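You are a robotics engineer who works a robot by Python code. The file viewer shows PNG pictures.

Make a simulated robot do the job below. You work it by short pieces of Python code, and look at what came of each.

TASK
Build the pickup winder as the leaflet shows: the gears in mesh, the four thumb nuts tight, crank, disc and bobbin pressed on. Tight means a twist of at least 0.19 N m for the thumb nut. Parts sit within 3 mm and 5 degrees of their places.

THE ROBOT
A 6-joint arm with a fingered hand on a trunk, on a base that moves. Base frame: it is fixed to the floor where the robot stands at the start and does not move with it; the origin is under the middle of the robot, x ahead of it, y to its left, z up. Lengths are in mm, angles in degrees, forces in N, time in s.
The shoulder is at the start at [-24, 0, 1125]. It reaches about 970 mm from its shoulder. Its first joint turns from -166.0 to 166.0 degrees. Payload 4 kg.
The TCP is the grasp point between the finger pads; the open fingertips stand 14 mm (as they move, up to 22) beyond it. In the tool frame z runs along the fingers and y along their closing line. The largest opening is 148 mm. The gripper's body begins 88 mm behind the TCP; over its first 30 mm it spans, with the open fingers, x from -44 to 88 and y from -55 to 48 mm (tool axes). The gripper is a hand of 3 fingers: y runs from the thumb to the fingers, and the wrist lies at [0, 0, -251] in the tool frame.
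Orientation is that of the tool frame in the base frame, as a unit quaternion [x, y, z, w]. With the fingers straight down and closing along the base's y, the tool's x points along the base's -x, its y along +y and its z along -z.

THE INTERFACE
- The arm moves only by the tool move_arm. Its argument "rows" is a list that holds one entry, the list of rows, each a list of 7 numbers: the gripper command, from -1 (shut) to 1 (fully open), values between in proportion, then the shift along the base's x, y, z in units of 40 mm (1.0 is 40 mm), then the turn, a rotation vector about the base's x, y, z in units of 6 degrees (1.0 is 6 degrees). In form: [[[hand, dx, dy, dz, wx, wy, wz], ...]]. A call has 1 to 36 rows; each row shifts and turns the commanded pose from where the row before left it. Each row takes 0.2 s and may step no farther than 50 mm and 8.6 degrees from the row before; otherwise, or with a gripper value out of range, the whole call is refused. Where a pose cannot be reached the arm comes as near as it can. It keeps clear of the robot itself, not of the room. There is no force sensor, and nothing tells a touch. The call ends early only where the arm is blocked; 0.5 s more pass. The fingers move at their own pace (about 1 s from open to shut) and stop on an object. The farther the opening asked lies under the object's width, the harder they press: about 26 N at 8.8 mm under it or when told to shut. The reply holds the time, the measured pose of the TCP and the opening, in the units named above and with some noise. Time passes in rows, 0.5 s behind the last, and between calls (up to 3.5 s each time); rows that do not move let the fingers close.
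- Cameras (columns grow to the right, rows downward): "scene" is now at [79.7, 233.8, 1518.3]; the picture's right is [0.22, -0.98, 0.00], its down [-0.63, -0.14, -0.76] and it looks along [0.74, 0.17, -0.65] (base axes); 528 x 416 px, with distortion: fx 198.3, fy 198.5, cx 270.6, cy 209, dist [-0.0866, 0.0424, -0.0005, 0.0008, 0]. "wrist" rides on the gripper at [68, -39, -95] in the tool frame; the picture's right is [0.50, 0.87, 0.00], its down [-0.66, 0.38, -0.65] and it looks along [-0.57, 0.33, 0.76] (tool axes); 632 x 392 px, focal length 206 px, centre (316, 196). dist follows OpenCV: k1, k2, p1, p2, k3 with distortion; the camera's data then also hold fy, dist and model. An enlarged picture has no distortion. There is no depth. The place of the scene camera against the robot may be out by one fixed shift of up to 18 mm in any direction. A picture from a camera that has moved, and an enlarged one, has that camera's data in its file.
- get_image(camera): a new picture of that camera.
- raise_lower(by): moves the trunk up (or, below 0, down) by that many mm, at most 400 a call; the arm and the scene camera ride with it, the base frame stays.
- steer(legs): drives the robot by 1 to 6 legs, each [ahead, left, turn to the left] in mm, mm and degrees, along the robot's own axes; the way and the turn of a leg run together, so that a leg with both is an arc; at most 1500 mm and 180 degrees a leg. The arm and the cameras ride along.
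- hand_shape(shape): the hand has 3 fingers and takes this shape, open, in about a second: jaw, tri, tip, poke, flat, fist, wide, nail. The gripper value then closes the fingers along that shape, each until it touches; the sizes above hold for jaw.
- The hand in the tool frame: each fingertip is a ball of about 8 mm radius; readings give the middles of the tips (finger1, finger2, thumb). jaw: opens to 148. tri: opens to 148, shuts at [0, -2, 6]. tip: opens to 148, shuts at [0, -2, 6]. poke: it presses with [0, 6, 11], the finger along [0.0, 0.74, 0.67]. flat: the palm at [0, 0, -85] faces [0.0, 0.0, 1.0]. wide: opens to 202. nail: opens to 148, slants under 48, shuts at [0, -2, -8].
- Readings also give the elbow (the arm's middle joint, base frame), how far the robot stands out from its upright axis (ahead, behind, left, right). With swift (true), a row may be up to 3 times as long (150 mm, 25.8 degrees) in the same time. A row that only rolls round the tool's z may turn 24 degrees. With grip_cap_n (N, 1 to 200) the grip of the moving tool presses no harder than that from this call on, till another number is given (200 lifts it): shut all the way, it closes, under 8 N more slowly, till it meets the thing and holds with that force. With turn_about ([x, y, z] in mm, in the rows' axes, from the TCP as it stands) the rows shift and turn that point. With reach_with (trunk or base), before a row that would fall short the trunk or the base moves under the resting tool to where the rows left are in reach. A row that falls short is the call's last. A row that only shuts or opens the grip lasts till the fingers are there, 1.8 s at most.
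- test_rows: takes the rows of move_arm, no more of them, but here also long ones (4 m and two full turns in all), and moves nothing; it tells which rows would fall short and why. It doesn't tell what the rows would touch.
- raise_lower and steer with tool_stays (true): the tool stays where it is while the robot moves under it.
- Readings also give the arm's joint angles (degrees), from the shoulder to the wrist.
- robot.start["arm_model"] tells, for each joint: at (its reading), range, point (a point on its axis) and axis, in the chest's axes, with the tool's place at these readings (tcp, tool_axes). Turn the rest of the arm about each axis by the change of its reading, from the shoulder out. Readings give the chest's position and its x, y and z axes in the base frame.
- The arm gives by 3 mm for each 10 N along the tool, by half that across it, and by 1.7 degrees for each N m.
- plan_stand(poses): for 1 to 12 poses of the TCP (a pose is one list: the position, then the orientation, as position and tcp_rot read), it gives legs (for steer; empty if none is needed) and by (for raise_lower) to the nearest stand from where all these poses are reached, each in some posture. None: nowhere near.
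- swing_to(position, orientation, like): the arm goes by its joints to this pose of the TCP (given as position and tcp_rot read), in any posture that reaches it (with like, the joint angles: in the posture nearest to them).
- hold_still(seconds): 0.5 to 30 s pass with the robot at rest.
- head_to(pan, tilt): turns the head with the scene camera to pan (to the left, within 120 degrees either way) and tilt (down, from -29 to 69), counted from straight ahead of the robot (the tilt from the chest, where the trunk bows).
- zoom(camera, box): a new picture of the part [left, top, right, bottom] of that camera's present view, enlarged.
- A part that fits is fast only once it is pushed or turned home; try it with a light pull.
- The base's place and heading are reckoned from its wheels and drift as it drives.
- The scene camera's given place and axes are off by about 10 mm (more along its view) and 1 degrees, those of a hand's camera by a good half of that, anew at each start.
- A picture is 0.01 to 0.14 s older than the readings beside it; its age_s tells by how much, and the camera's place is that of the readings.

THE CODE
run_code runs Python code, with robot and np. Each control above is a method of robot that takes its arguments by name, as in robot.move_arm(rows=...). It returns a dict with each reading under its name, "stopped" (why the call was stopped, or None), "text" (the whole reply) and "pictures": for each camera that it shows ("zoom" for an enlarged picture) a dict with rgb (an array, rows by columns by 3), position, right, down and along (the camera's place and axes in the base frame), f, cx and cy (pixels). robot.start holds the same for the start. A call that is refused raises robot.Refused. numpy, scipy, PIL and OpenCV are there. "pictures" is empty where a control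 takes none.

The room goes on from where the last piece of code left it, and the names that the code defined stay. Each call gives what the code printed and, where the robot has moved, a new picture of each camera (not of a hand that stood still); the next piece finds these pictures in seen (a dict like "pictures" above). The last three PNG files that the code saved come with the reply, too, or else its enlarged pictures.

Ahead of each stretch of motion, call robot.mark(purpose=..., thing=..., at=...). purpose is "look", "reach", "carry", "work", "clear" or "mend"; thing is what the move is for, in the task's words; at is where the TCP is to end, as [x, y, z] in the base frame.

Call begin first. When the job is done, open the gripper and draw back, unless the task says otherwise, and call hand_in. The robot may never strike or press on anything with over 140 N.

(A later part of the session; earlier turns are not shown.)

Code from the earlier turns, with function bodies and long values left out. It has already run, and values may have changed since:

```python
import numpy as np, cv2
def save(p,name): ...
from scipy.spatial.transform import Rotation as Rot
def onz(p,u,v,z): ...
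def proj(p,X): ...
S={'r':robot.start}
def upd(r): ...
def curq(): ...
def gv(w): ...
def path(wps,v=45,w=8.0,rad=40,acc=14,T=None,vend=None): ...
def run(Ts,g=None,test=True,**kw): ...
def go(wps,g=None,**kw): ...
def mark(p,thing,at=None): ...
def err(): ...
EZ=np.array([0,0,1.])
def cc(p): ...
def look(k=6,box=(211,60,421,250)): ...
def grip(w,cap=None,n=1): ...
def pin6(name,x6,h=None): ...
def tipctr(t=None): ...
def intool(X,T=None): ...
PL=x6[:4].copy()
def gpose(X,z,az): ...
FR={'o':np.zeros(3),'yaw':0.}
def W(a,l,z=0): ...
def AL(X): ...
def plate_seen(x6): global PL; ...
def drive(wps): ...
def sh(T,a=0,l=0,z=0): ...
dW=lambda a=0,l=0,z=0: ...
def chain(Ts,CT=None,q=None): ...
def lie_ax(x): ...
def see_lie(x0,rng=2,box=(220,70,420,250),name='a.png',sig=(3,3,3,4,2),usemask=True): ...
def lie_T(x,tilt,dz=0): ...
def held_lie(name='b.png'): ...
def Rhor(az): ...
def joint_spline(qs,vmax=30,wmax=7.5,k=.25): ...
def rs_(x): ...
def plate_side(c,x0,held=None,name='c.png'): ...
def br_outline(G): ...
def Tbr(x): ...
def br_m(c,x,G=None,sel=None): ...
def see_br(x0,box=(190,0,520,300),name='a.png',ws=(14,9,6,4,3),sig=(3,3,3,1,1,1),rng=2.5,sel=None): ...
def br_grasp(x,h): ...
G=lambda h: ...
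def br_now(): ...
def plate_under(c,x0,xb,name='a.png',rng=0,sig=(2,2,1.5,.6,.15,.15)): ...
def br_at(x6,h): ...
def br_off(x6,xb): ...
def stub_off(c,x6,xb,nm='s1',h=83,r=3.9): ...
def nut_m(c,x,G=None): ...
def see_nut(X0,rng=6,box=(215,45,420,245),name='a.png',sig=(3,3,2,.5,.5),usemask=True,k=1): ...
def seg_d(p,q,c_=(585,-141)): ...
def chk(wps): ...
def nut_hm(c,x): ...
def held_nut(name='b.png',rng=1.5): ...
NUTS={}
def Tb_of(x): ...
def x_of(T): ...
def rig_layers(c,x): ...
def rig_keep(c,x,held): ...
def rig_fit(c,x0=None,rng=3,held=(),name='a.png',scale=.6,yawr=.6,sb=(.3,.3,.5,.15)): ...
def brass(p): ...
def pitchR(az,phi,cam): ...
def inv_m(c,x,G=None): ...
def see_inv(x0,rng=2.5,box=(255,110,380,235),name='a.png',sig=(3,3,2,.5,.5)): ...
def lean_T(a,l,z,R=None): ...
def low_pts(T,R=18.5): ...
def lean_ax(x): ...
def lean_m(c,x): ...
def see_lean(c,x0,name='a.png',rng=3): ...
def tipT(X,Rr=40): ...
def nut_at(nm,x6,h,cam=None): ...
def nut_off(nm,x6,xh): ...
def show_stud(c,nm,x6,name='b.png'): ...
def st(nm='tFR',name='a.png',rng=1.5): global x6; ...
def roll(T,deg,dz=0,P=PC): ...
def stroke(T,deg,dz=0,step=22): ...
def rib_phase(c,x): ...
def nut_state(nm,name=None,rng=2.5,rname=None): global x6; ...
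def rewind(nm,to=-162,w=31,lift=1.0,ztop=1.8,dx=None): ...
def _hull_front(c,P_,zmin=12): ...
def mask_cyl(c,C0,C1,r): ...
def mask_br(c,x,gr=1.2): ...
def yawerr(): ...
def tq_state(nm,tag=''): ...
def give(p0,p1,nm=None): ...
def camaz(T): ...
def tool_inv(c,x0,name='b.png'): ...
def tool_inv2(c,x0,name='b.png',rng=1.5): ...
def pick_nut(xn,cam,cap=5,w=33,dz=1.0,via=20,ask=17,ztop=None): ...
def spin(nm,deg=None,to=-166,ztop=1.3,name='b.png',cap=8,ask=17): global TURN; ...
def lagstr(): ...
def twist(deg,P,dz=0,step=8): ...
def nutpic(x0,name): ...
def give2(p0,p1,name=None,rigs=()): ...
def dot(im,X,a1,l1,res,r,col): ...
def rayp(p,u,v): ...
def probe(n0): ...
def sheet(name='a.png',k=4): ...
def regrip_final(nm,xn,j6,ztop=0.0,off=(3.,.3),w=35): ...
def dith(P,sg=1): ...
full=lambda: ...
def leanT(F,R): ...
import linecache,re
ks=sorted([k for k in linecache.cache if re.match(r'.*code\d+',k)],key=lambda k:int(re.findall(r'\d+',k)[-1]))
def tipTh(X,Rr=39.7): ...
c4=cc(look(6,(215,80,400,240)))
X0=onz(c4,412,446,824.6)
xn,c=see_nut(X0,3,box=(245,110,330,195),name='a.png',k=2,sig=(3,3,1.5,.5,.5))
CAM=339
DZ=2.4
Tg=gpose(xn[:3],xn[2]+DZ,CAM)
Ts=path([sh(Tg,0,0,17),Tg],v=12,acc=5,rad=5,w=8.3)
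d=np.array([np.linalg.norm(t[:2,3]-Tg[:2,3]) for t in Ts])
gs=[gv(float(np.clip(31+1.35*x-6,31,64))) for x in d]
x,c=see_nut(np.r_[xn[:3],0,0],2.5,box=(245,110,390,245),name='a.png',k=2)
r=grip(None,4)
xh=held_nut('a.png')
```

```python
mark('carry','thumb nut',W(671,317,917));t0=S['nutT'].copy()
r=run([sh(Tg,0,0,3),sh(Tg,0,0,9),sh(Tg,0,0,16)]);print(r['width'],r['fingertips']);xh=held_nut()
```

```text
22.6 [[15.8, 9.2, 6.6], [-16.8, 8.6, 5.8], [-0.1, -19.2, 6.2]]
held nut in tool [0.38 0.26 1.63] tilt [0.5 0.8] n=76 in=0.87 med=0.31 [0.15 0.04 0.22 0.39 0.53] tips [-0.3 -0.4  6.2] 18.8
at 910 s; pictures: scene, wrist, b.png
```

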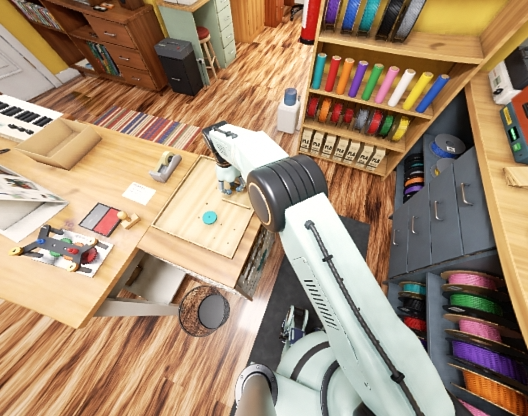

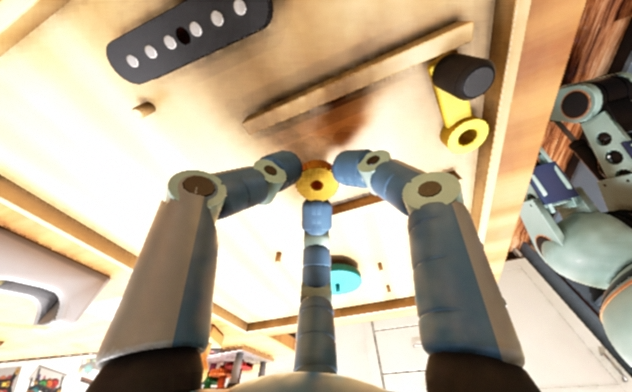

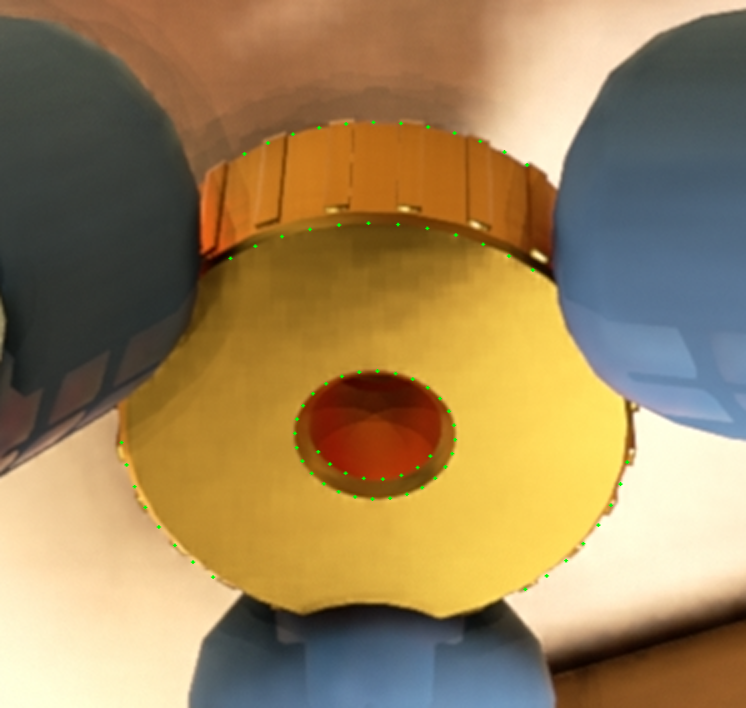

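```python
T=S['cmd'].copy();T[2,3]=923;t0=S['nutT'].copy()
r=go([T],v=12,acc=3);xh=held_nut('a.png');assert np.linalg.norm(S['nutT']-t0)<1.3 and tipctr()[1]>17.5
b=S['r']['robot x, y, heading'];B=AL([b[0],b[1],0])[:2];tcp=AL(S['cmd'][:3,3])[:2];tg=AL(pin6('tFL',np.r_[PL,0,0],0))[:2];rel=tcp-B
h0=b[2]-24.8-FR['yaw'];v=tg-np.array([178,-155]);h=np.degrees(np.arctan2(v[1],v[0])-np.arctan2(rel[1],rel[0]))
Rh=Rot.from_euler('z',h,degrees=True).as_matrix()[:2,:2];stand=tg-Rh@rel+[-8,-5]
wps=[(280,-456,h+h0),(168,-237,h+h0),(*stand,h+h0)];print(tg,rel,h0,h,stand,chk(wps))
```

```text
held nut in tool [0.14 0.33 1.84] tilt [ 0.9 -0.6] n=76 in=0.91 med=0.27 [0.16 0.04 0.23 0.34 0.49] tips [-0.9  0.1  6. ] 19.0
[670.246 316.817] [402.085 533.983] 1.0495149568245843 -9.234504063807774 [ 179.681 -150.721] [(434, 342), (415, 461), (405, 575)]
at 912 s; pictures: scene, wrist, a.png
```

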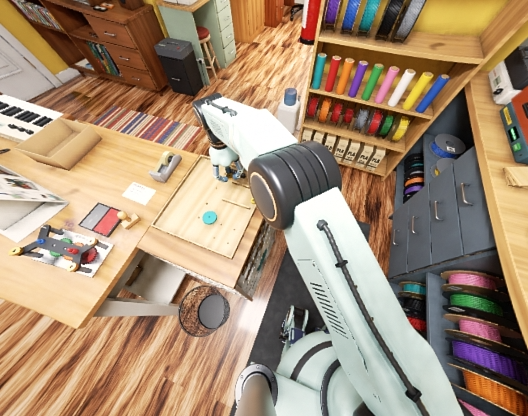

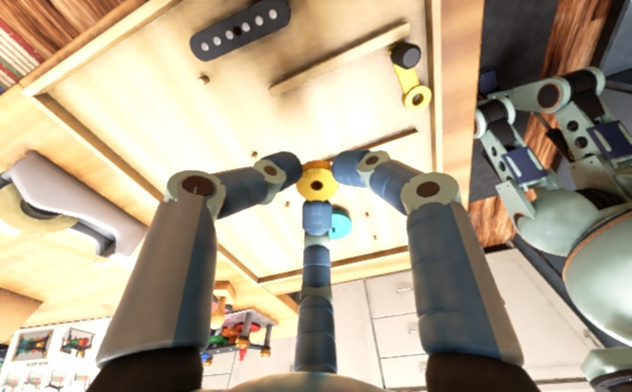

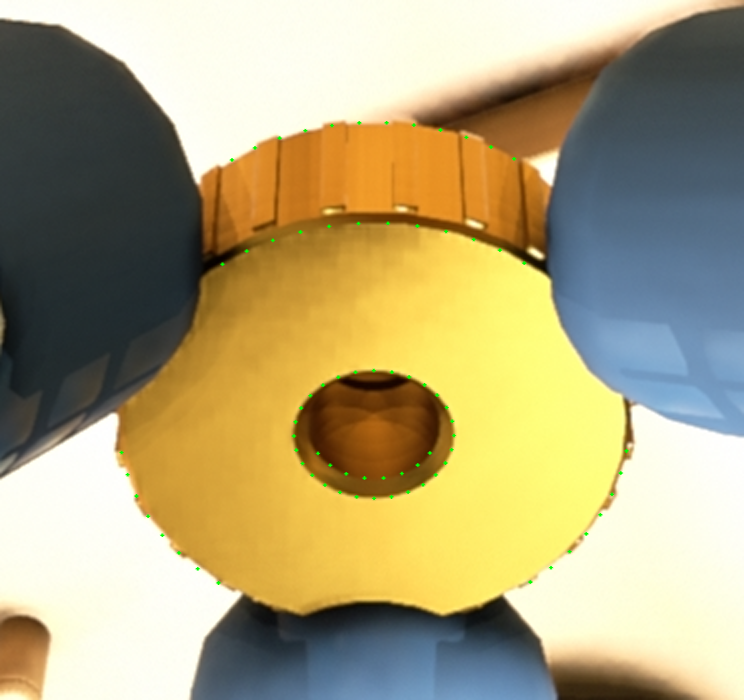

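```python
r=drive(wps);print(r['width'],r['fingertips']);xh=held_nut()
c=cc(look(5,(100,0,540,290)));x6=rig_fit(c,rng=18,held=[(xh[:3],xh[:3]-EZ*12,14.5)])
```

```text
base [ 181.8 -162.2] -7.2 tcp [653.4 310.1 923. ] t 918.1
22.6 [[15.8, 9.2, 6.6], [-16.9, 10.4, 6.1], [-0.3, -18.9, 5.3]]
held nut in tool [0.24 0.24 1.66] tilt [ 0.4 -1.1] n=76 in=0.89 med=0.24 [0.15 0.03 0.21 0.34 0.48] tips [-0.9  0.1  6. ] 19.0
rig [623.28 220.46 816.45] [40.62  0.49  0.02  0.47 -0.35 50.63 -0.07] n=136 in=0.81 med=0.24 [33, 71, 33]
at 918 s; pictures: scene, wrist, b.png, a.png
```

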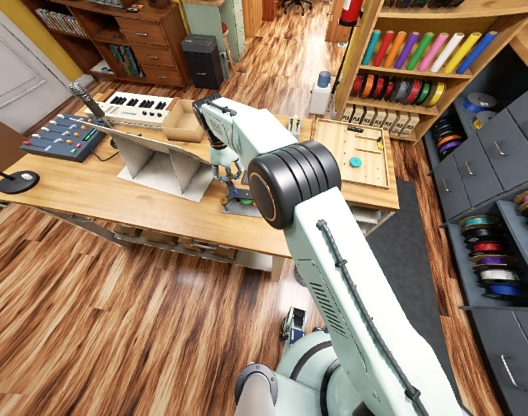

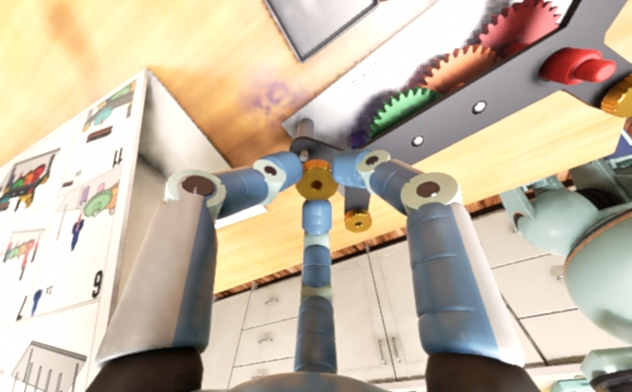

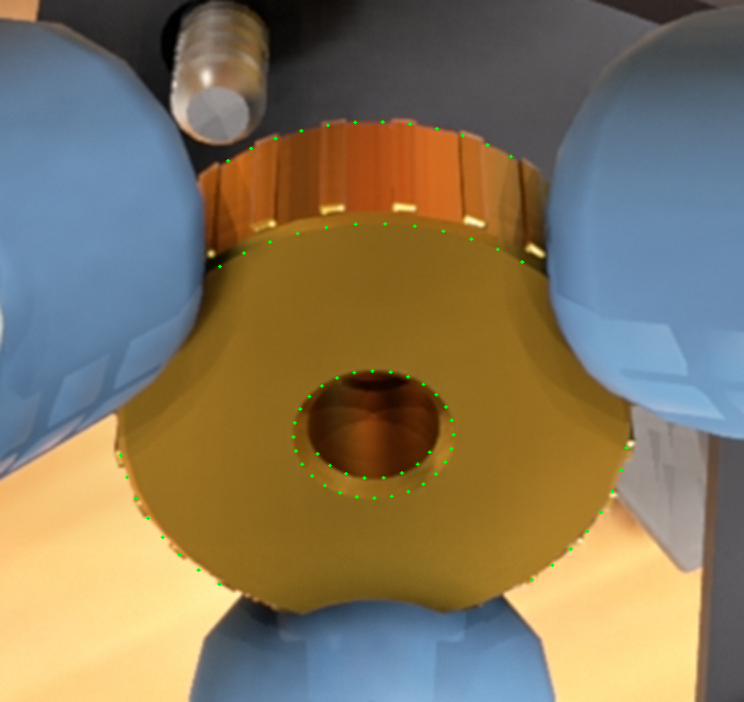

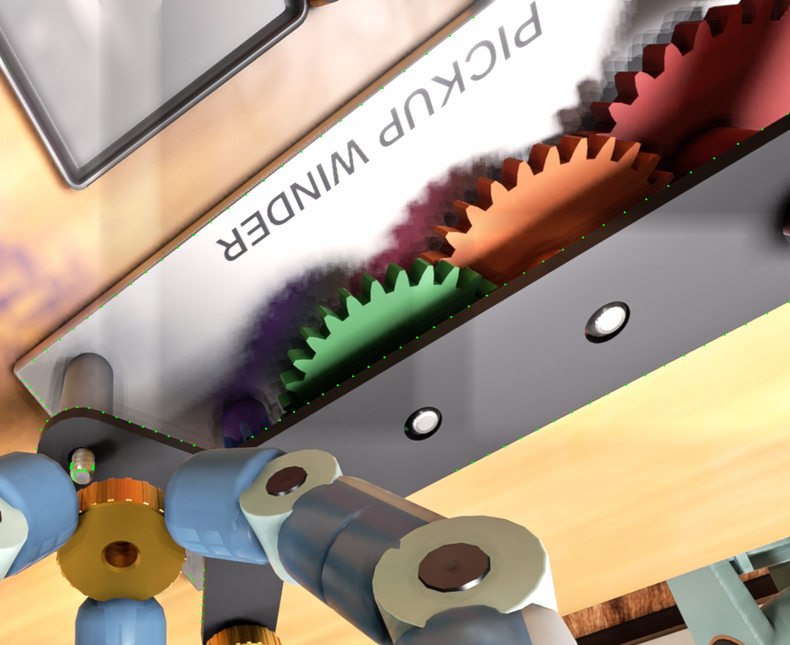

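```python
plate_seen(x6[:6]);S['nutT'][:3]=[.3,.25,1.65]
show_stud(c,'tFL',x6,'c.png')
mark('carry','thumb nut',nut_at('tFL',x6,60)[:3,3]);print(AL(S['cmd'][:3,3]),AL(nut_at('tFL',x6,68.5)[:3,3]),camaz(S['cmd']))
r=go([nut_at('tFL',x6,78),nut_at('tFL',x6,68.5)],v=8,acc=3,rad=5);err();o=st('tFL')
```

```text
[669.127 305.139 923.   ] [670.414 316.505 900.215] -30.332087708621085
cam-cmd [ 1.55 -0.69 -5.1 ] [-0.76 -0.35  0.06] read-cmd [ 0.8 -2.2 -4.2] w 22.0 q [ -51.3   60.9   45.1   -7.1   69.8 -164.3] t 919.9
held nut in tool [0.41 0.22 1.67] tilt [-0.9 -1.7] n=76 in=0.82 med=0.23 [0.17 0.03 0.24 0.34 0.49] tips [-1.   1.1  5.7] 18.8
rig [637.19 217.86 816.37] [40.51  0.89  0.29 -0.07 -0.23 50.41 -0.11] n=98 in=0.93 med=0.20 [41, 57, 0]
nut vs stud [-0.56 -1.22] bottom at 68.11
at 920 s; pictures: scene, wrist, c.png, b.png, a.png
```

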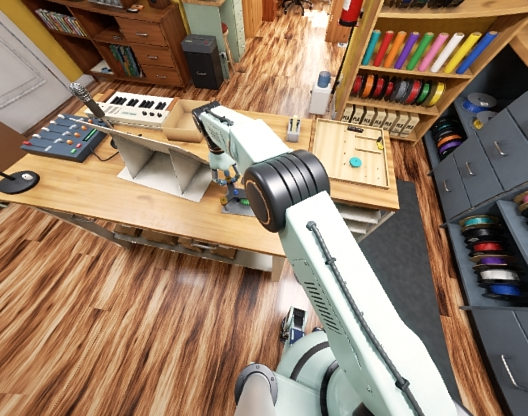

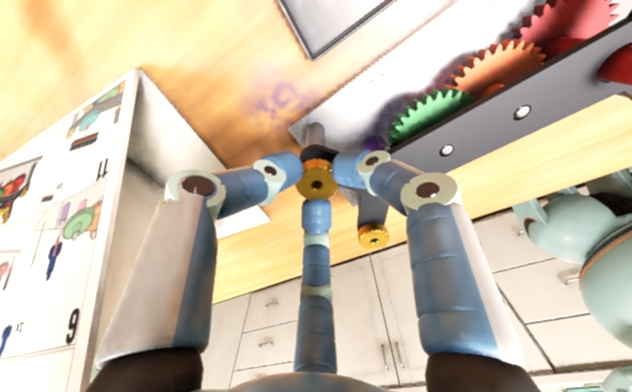

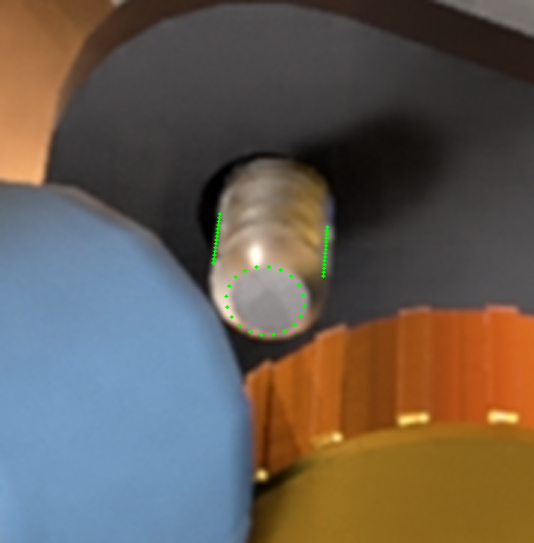

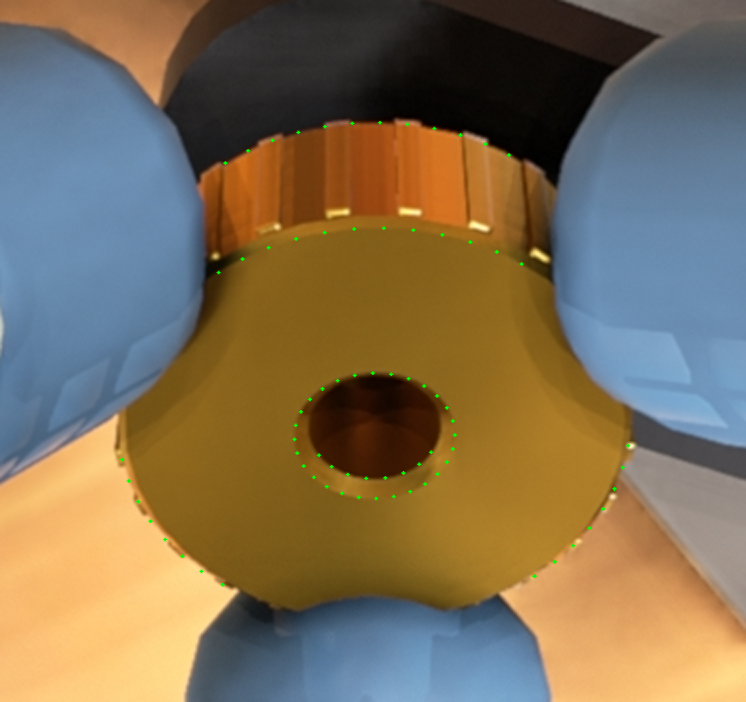

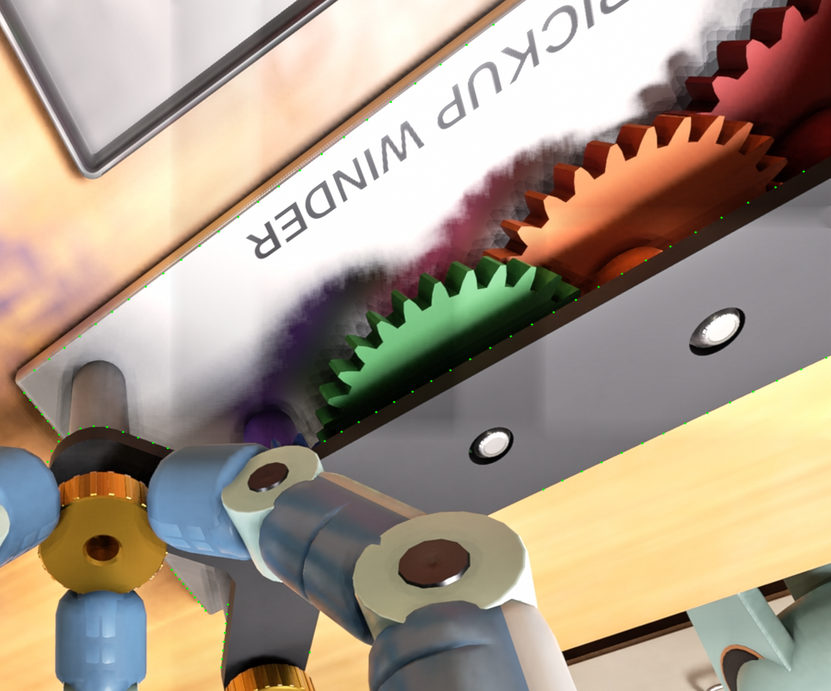

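```python
x6c=x6.copy();x6c[:3]+=dW(0,-.15)+EZ*.0;S['nutT'][:3]=[.35,.22,1.65]
Ta=nut_at('tFL',x6c,67);Ts=[Ta]+path([nut_at('tFL',x6c,61)],v=2,acc=2,T=Ta);r=run(Ts);err();print(r['fingertips']);o=st('tFL')
```

```text
cam-cmd [ 1.49 -0.91 -4.02] [-0.81 -0.31 -0.05] read-cmd [ 0.9 -2.7 -2.8] w 22.3 q [ -51.2   61.6   44.7   -7.1   69.5 -164.3] t 921.1
[[15.0, 7.9, 5.2], [-14.8, 10.0, 4.4], [-0.3, -17.7, 4.5]]
held nut in tool [ 1.1  -0.27  1.7 ] tilt [2.5 0.3] n=76 in=0.86 med=0.23 [0.25 0.03 0.33 0.47 0.56] tips [-0.5 -0.2  4.7] 17.5
rig [637.16 218.23 815.61] [40.49  1.    0.36  0.1  -0.21 50.51 -0.11] n=94 in=0.94 med=0.24 [42, 52, 0]
nut vs stud [ 0.61 -0.83] bottom at 61.59
at 921 s; pictures: scene, wrist, b.png, a.png
```

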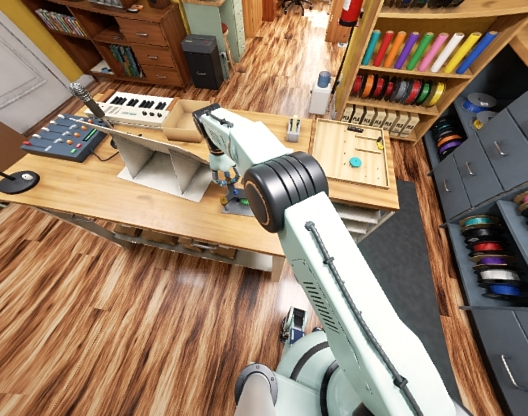

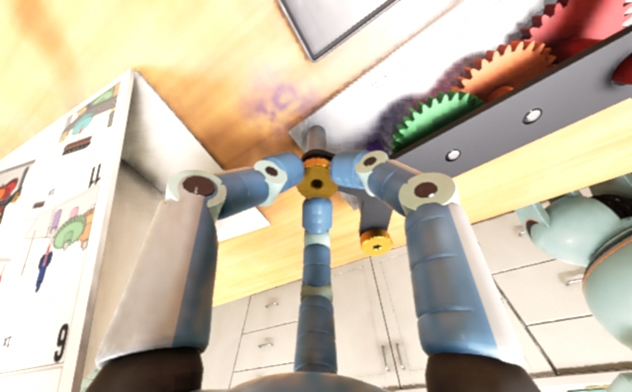

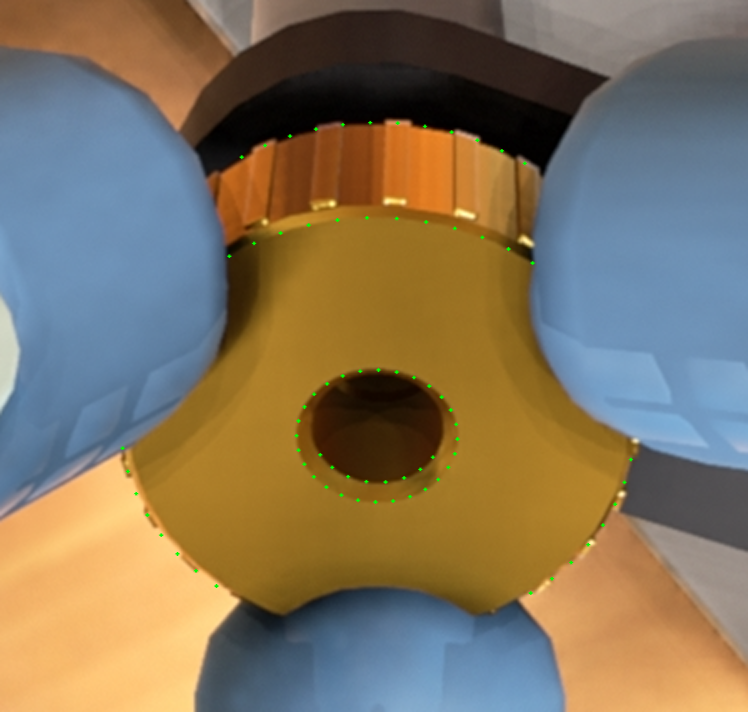

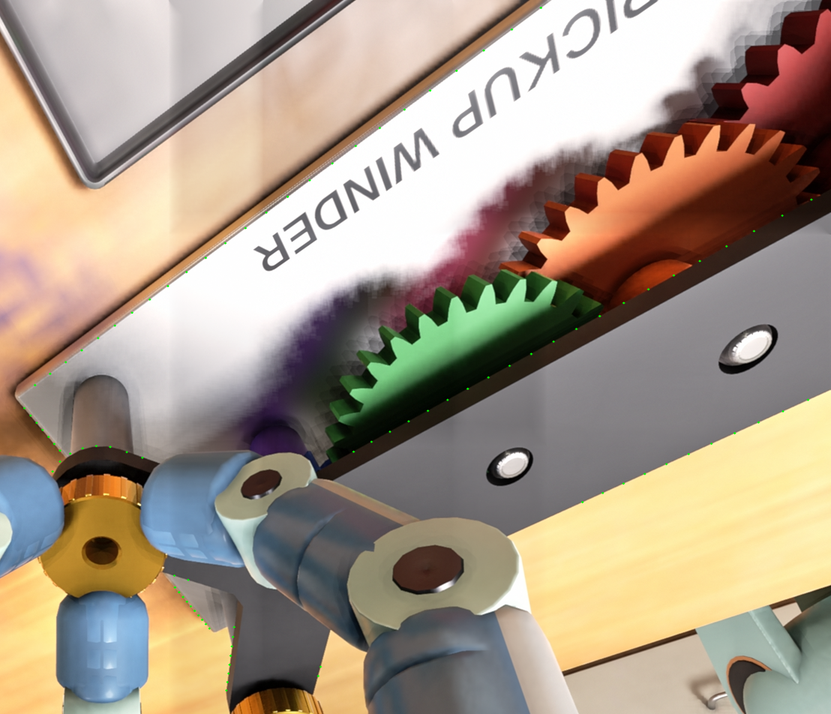

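```python
cE=cc(look(3,(0,0,320,392)));save(cE,'a.png')
print(AL(S['cmd'][:3,3]))
for X in (W(779,409,807),W(677,421,980),W(649,425,1030)): print(proj(cE,X).round(0))
```

```text
[670.838 317.679 893.099]
[[433. 207.]]
[[ 293. 1195.]]
[[ 181. 1870.]]
at 921 s; pictures: a.png
```

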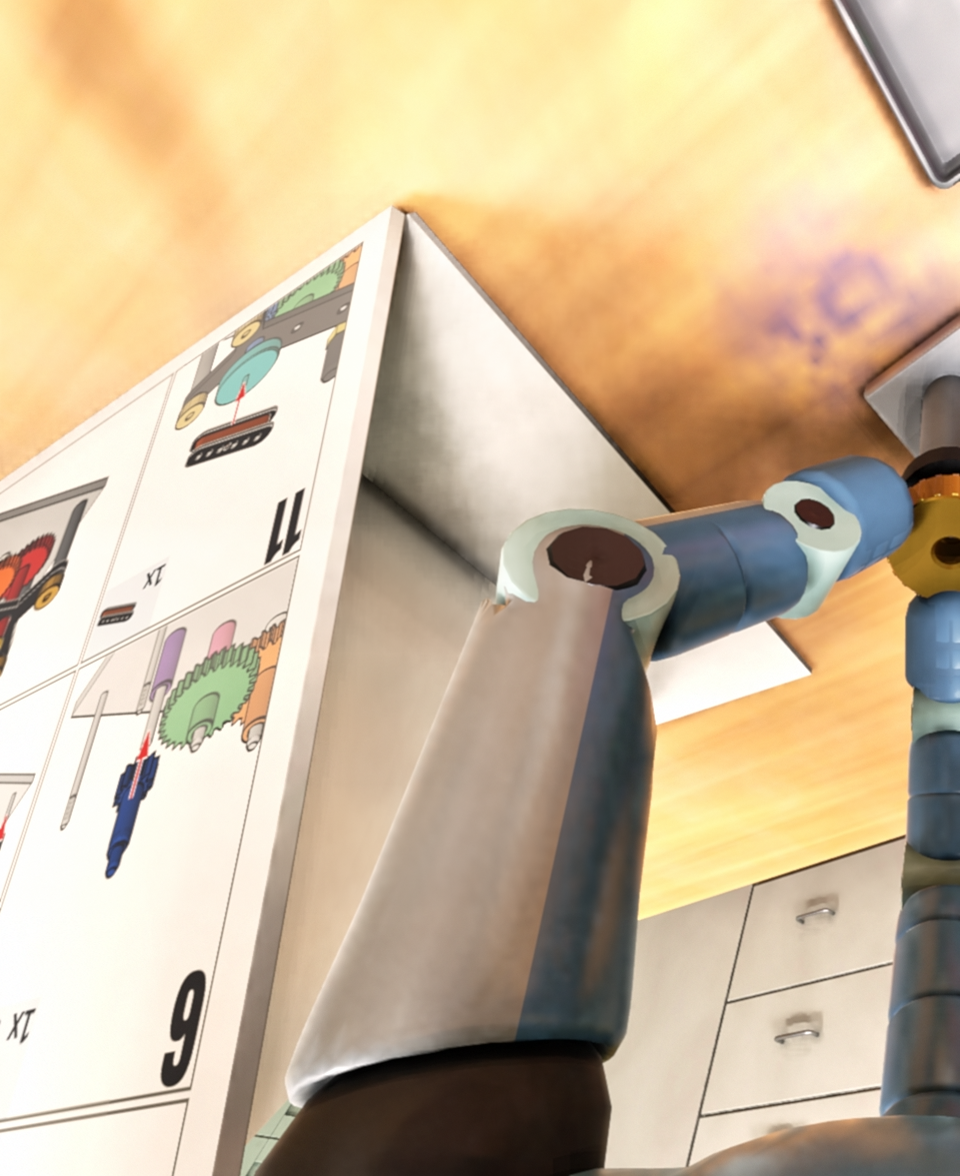

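```python
deg=55-curq()[5];Ts=stroke(S['cmd'],deg,-.4,16)
Ts=[sh(S['cmd'],0,0,-1)]+[sh(t,0,0,-1.8) for t in Ts]
mark('work','thumb nut',Ts[-1][:3,3]);r=run(Ts,gv(17),grip_cap_n=6);TURN=deg;print(lagstr());o=nut_state('tFL','b.png',rname='a.png')
```

```text
w 21.5 lag [ 4. -3.] z [5.2 4.9 5. ] give -0.07 J6 55.0
held nut in tool [ 0.77 -0.15  2.  ] tilt [-0.2  0.7] n=76 in=0.82 med=0.38 [0.15 0.11 0.26 0.46 0.55] tips [-0.1  0.1  5. ] 16.9
rig [635.64 216.32 815.76] [40.46  0.71  0.32  1.44  0.36 50.23 -0.32] n=110 in=0.90 med=0.29 [56, 66, 0]
nut vs stud [0.44 1.16] bottom at 59.37
   rib phase on plate 7.1 plate yaw 40.46 J6 55.0
at 925 s; pictures: scene, wrist, b.png, a.png
```

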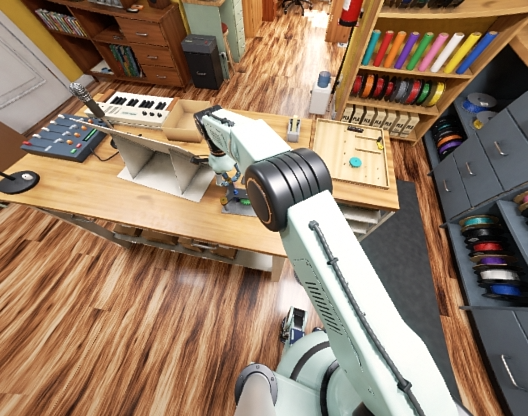

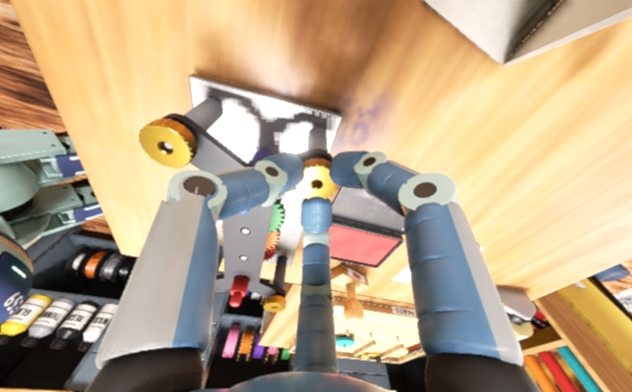

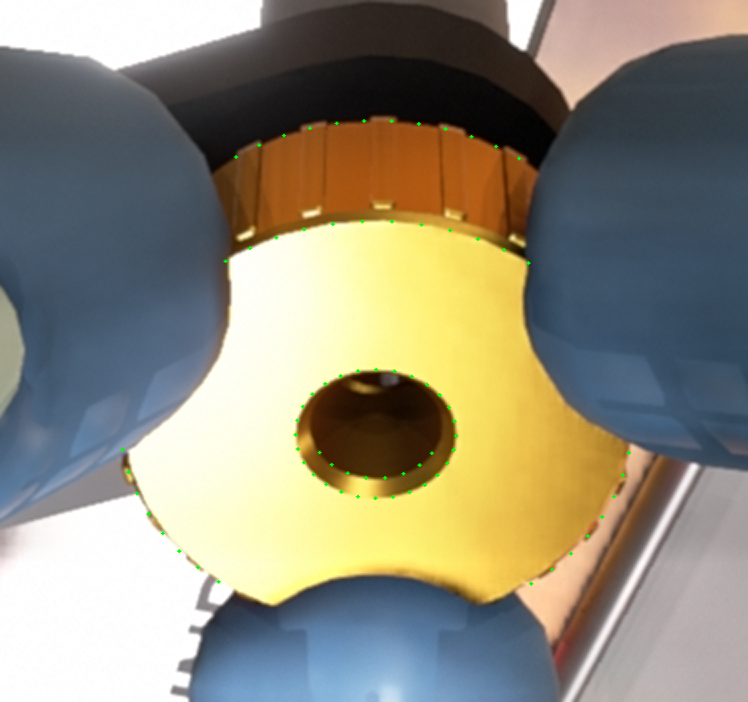

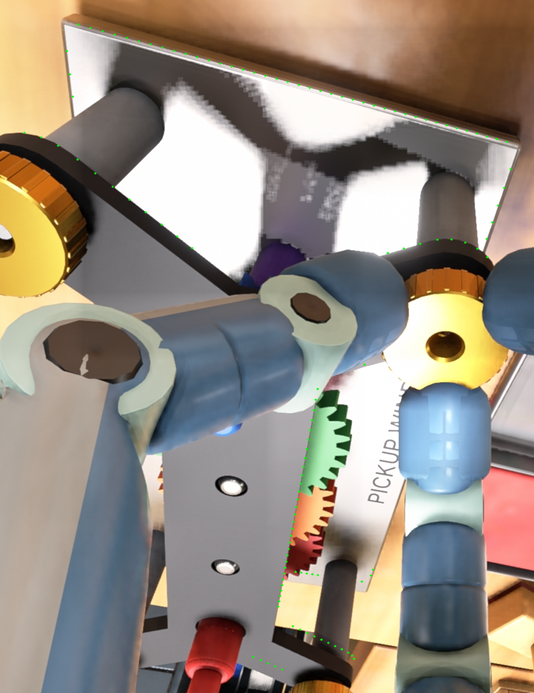

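```python
o=spin('tFL',deg=221,name='a.png',ztop=1.0);o=spin('tFL',deg=221,name='b.png',ztop=1.2)
```

```text
turned 440 w 23.9 finger lag [2. 0.] z [6.4 4.6 4.3] give 0.07 t 932.3
held nut in tool [0.58 0.9  0.08] tilt [-0.3  0.8] n=76 in=0.84 med=0.32 [0.13 0.1  0.22 0.37 0.39] tips [-0.3  0.2  5.1] 18.6
rig [635.61 216.2  817.2 ] [40.52  0.54  0.45  1.25  0.25 50.03 -0.32] n=116 in=0.90 med=0.26 [62, 65, 0]
nut vs stud [0.63 1.02] bottom at 58.62
   rib phase on plate 8.6 plate yaw 40.52 J6 55.1
turned 661 w 24.5 finger lag [ 3. -4.] z [5.7 4.6 4.3] give -0.14 t 939.5
held nut in tool [0.97 0.42 1.13] tilt [-0.1  1. ] n=76 in=0.82 med=0.30 [0.13 0.09 0.21 0.39 0.44] tips [0.3 0.  4.9] 17.9
rig [635.71 216.68 818.1 ] [40.65  0.08  0.45  1.14  0.23 50.42 -0.36] n=111 in=0.92 med=0.27 [54, 69, 0]
nut vs stud [0.57 0.42] bottom at 57.97
   rib phase on plate 7.3 plate yaw 40.65 J6 55.2
at 940 s; pictures: scene, wrist, a.png, b.png
```

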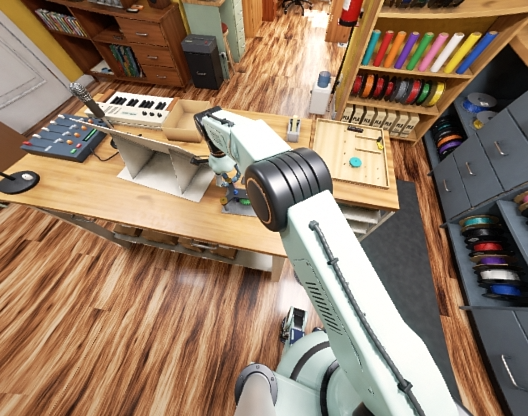

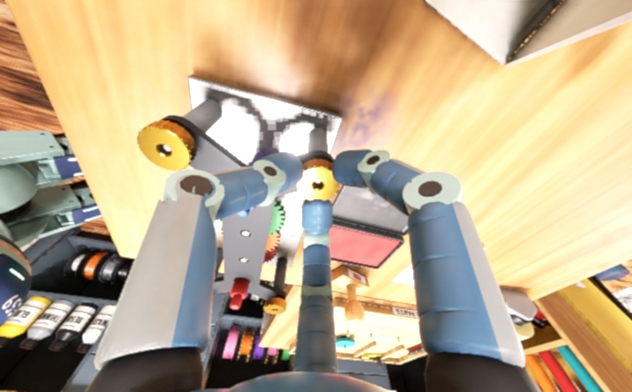

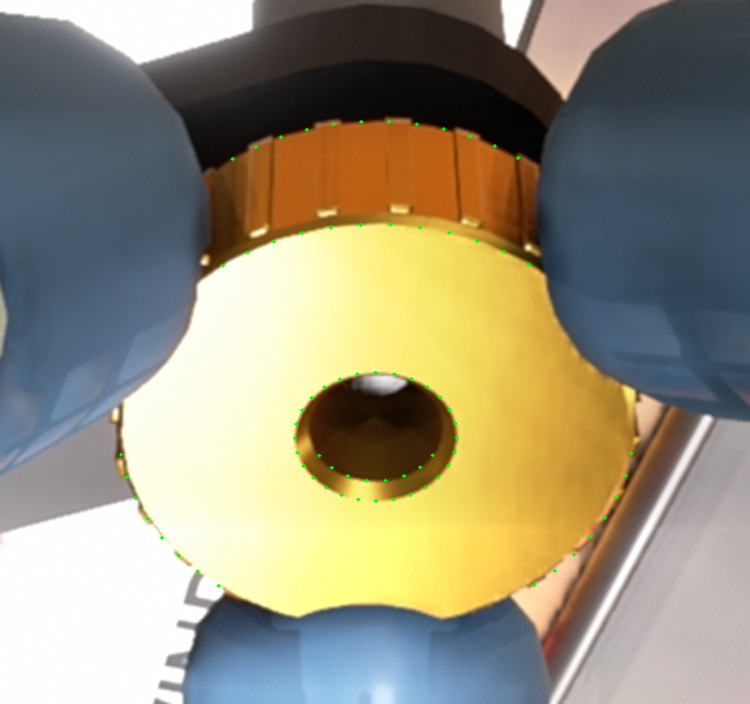

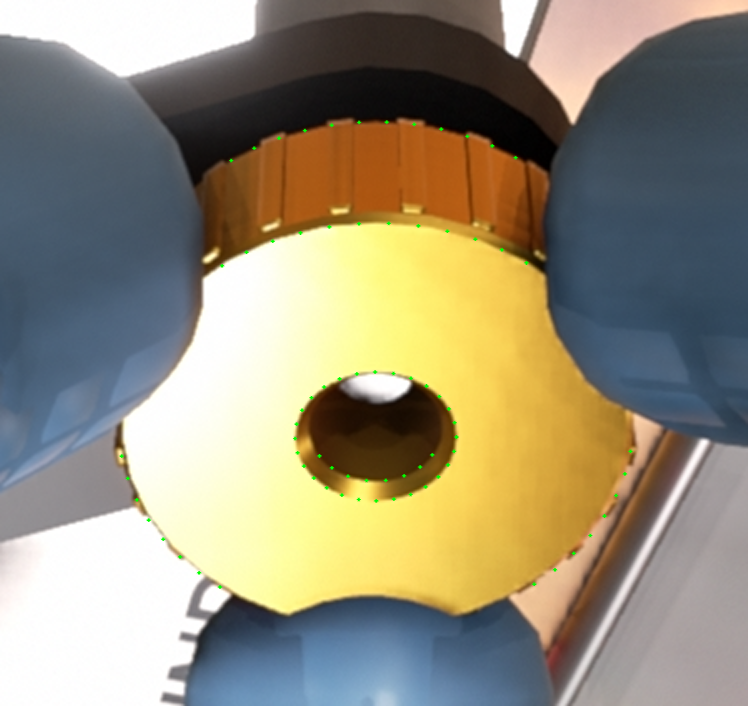

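```python
o=spin('tFL',deg=221,name='a.png',ztop=1.2);o=spin('tFL',deg=221,name='b.png',ztop=1.2)
```

```text
turned 882 w 24.9 finger lag [-1. -2.] z [4.5 4.8 5.4] give -0.45 t 946.8
held nut in tool [1.12 0.72 0.57] tilt [-0.3  0.6] n=76 in=0.78 med=0.33 [0.14 0.1  0.23 0.38 0.44] tips [ 0.5 -0.   4.9] 18.8
rig [636.26 217.26 818.62] [40.86  0.1   0.54  0.96  0.23 50.3  -0.28] n=114 in=0.91 med=0.31 [57, 68, 0]
nut vs stud [0.38 0.36] bottom at 57.49
   rib phase on plate 7.9 plate yaw 40.86 J6 55.4
turned 1103 w 23.9 finger lag [-1. -2.] z [5.4 4.9 4.3] give -0.23 t 953.8
held nut in tool [0.35 1.3  1.36] tilt [-0.1  0.6] n=76 in=0.79 med=0.37 [0.15 0.1  0.24 0.4  0.46] tips [-0.8  1.6  4.9] 18.8
rig [636.54 217.28 819.44] [40.76 -0.3   0.47  0.76  0.16 50.52 -0.37] n=124 in=0.88 med=0.28 [58, 66, 0]
nut vs stud [ 0.58 -0.35] bottom at 56.53
   rib phase on plate 7.6 plate yaw 40.76 J6 54.9
at 954 s; pictures: scene, wrist, a.png, b.png
```

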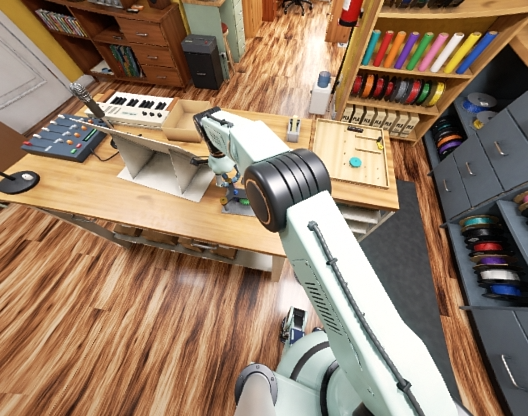

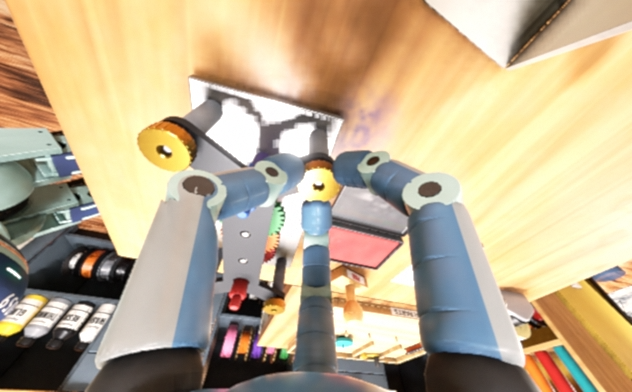

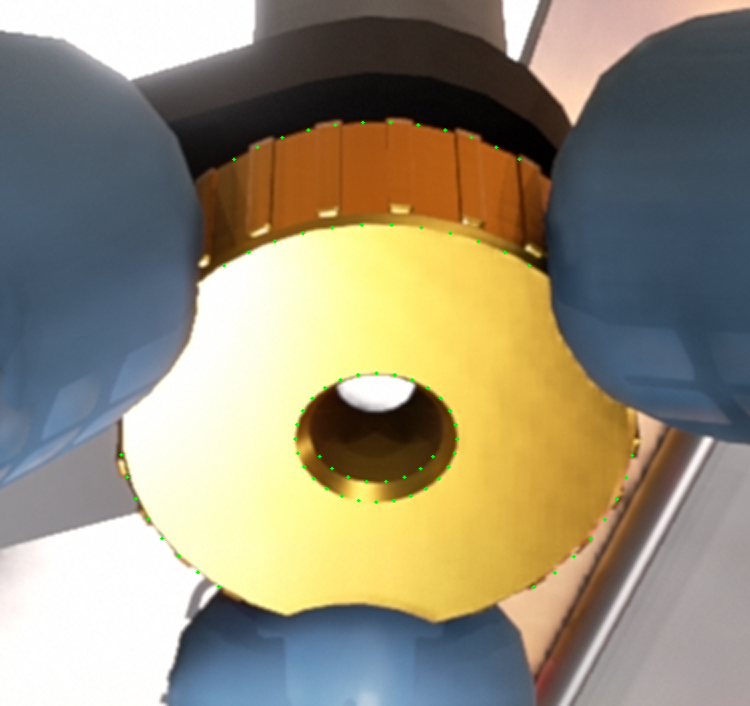

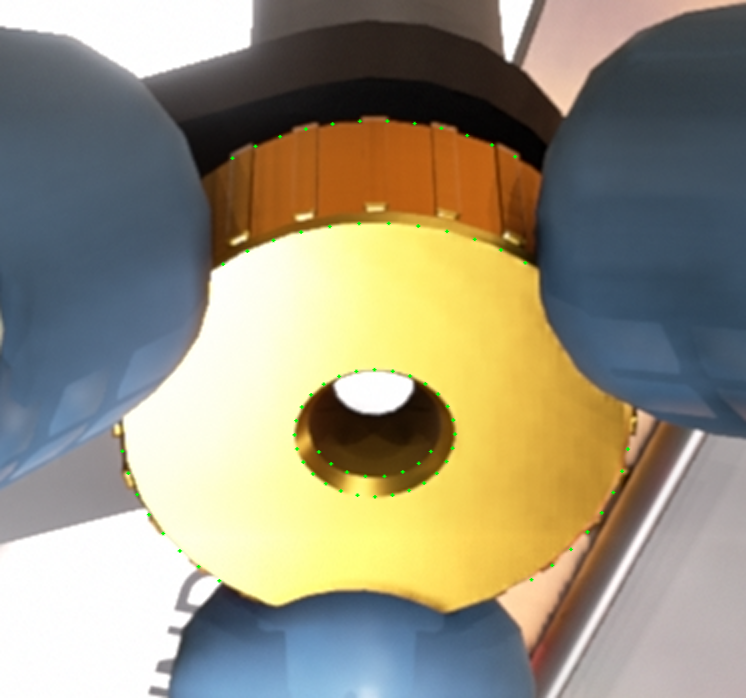

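```python
err()
o=spin('tFL',deg=221,name='a.png',ztop=1.2);err()
```

```text
cam-cmd [ 0.17 -1.91 -5.08] [ 0.59 -0.47 -0.23] read-cmd [ 0.3 -2.8 -3.7] w 23.9 q [-51.3  60.4  48.3  -7.3  65.9  54.9] t 953.8
turned 1324 w 23.8 finger lag [ 1. -4.] z [5.5 5.4 4.4] give -0.47 t 961.3
held nut in tool [0.5  0.87 0.29] tilt [-0.3  0.7] n=76 in=0.78 med=0.26 [0.14 0.1  0.23 0.37 0.4 ] tips [-0.1  1.4  5.1] 18.6
rig [637.02 216.95 820.59] [40.86 -0.52  0.41  0.71  0.16 50.46 -0.34] n=118 in=0.88 med=0.30 [54, 64, 0]
nut vs stud [ 0.54 -0.35] bottom at 56.01
   rib phase on plate 7.5 plate yaw 40.86 J6 54.9
cam-cmd [ 1.86 -2.69 -6.24] [ 0.68 -0.14 -0.47] read-cmd [ 0.2 -2.1 -5.9] w 23.8 q [-51.2  60.4  48.4  -7.   65.6  54.9] t 961.3
at 961 s; pictures: scene, wrist, a.png
```

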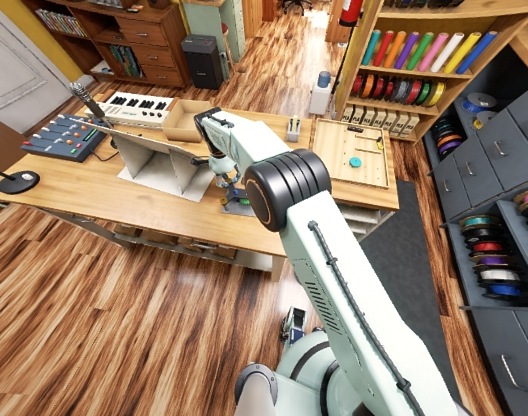

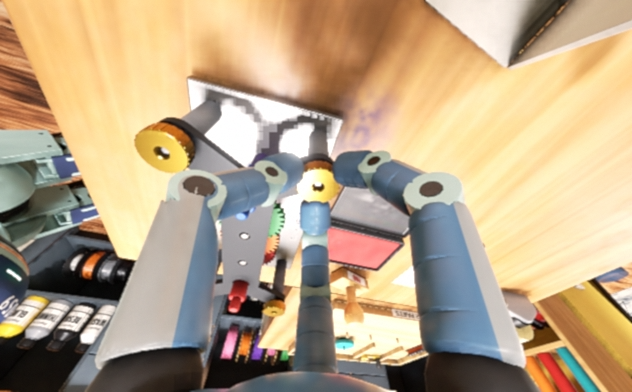

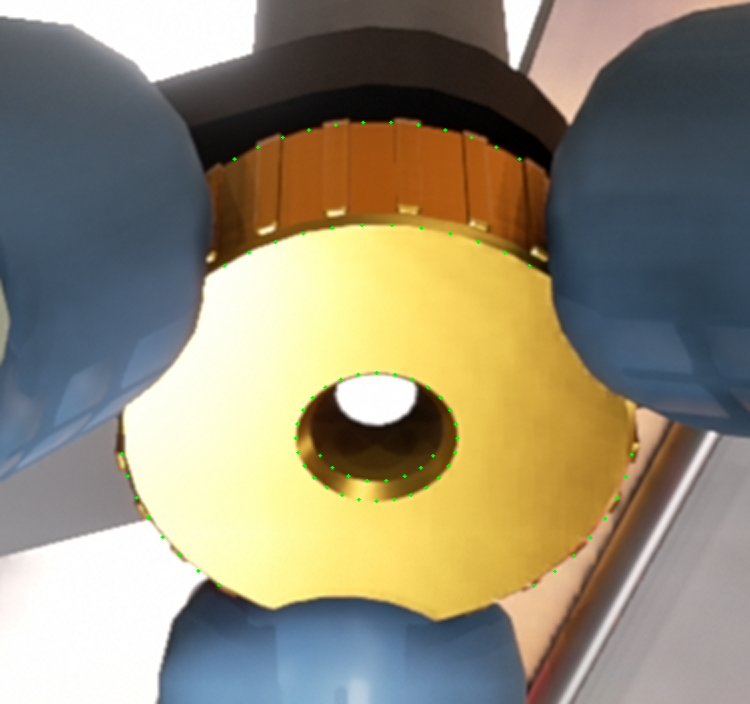

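```python
LOG=[]
r=rewind('tFL',to=-125,ztop=1.0);r=run([S['cmd']],gv(17),test=False,grip_cap_n=8);n=probe(S['nutT'][:3])
r=run(stroke(S['cmd'],60,-.17,20));TURN+=60;n=probe(n);print(lagstr())
sheet(k=2)
```

```text
J6 -125.8 cam  -69.1 rib   5.8 rib on table  0.1 nut [3.6 0.9 1.2] bend [-0.5 -0.5] tipz [4.3 5.9 6.3] r [17.6 19.8 19.5] give  0.08
J6  -66.0 cam -129.1 rib   2.6 rib on table  3.3 nut [ 3.1 -0.2  0.9] bend [ 0.1 -0.3] tipz [5.4 5.  4.7] r [17.7 19.4 18.3] give -0.17
w 24.1 lag [ 2. -3.] z [5.4 5.  4.7] give -0.17 J6 -66.0
at 967 s; pictures: scene, wrist, a.png
```

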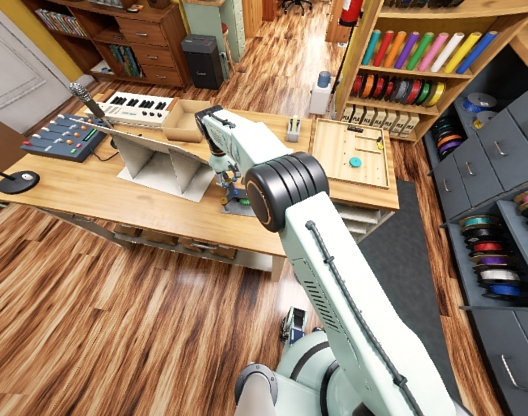

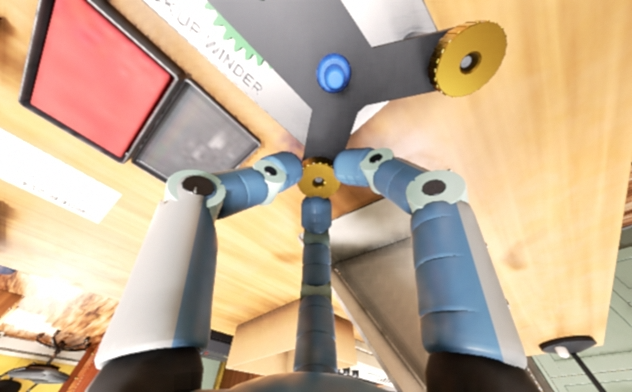

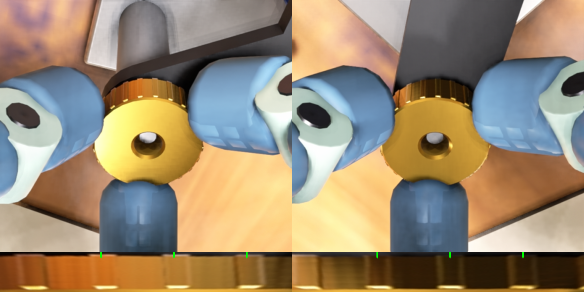

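```python
for i in range(3):
    r=twist(30,[2.,.3],-.08,15);TURN+=30;n=probe(n);t=np.array(r['fingertips']);b_=[t[0,0]*.5-t[0,1]*.866,t[1,0]*.5+t[1,1]*.866]
    if np.mean(b_)>1.6 or t[:,2].min()<3.3: break
sheet(k=3);print(TURN)
```

```text
J6  -35.9 cam -159.1 rib   3.4 rib on table  2.5 nut [2.6 0.  0.9] bend [ 0.1 -1.3] tipz [4.8 4.7 4.7] r [17.6 19.  18.4] give -0.25
J6   -5.9 cam  170.9 rib  -4.1 rib on table 10.0 nut [2.5 0.3 0.8] bend [1.5 0.7] tipz [5.1 5.  4.7] r [17.5 20.  18.6] give -0.07
J6   24.4 cam  140.9 rib   6.2 rib on table 14.7 nut [2.2 0.5 1. ] bend [1.5 1.1] tipz [5.1 5.2 4.7] r [17.7 19.2 18.8] give  0.07
1474.3
at 969 s; pictures: scene, wrist, a.png
```

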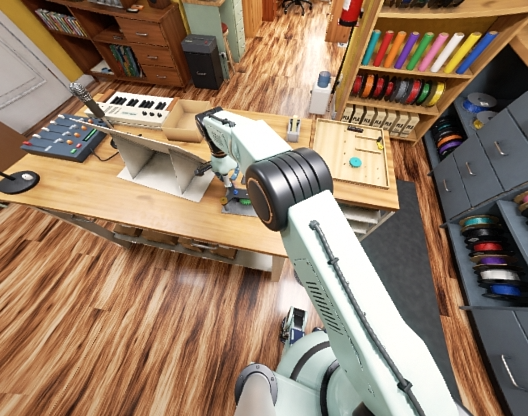

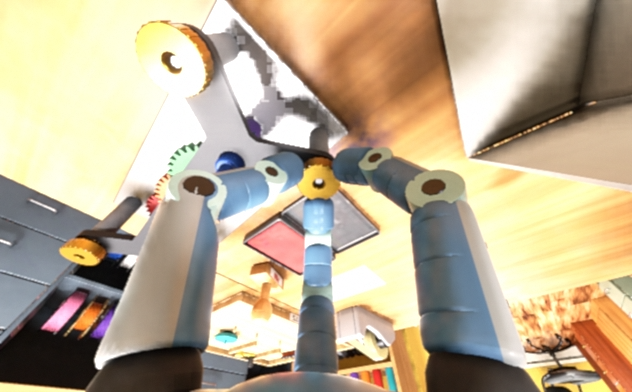

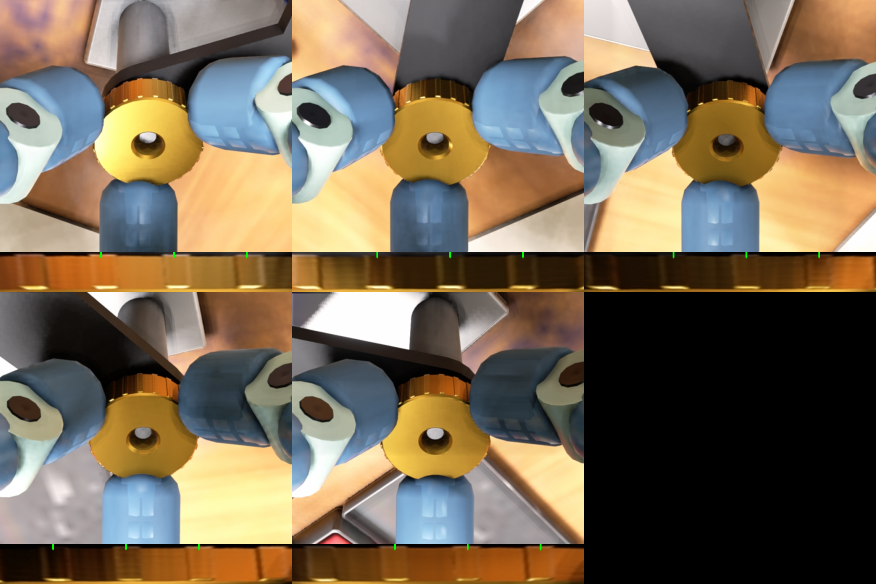

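```python
NUTS['tFL']=0
xn=np.r_[(S['cmd']@np.r_[n,1])[:3],0,0];print(AL(xn[:3]))
T=S['cmd'].copy();deg=-167-curq()[5];St=stroke(T,deg,0,23);m=len(St)
Ts=[T,sh(T,0,0,2)]+[sh(t,0,0,2+22*min(1,(i+1)/(m-2))) for i,t in enumerate(St)]
mark('reach','thumb nut',xn[:3]-EZ*12)
r=run(Ts,[gv(29)]+[gv(36)]*(len(Ts)-1));print(r['width'],AL(S['cmd'][:3,3]))
r=upd(robot.hand_shape(shape='nail'));S['g']=1.;print(r['fingertips'])
def nbox(X,hw=58,up=55,dn=48):
    u,v=proj(cc(look(1,(0,0,632,392))),X)[0];return (int(u-hw),int(v-up),int(u+hw),int(v+dn))
xn,c=see_nut(xn,4,box=nbox(xn[:3]),name='a.png',usemask=False)
```

```text
[669.379 317.53  887.754]
Traceback (most recent call last):
  File "code423", line 6, in <module>
    r=run(Ts,[gv(29)]+[gv(36)]*(len(Ts)-1));print(r['width'],AL(S['cmd'][:3,3]))
  File "code26", line 39, in run
    r=upd(robot.move_arm(rows=[rows[i:i+36]],**kw))
          ~~~~~~~~~~~~~~^^^^^^^^^^^^^^^^^^^^^^^^^^
Refused: row 3 steps farther than a row can; nothing moved
at 969 s; pictures: scene, wrist
```

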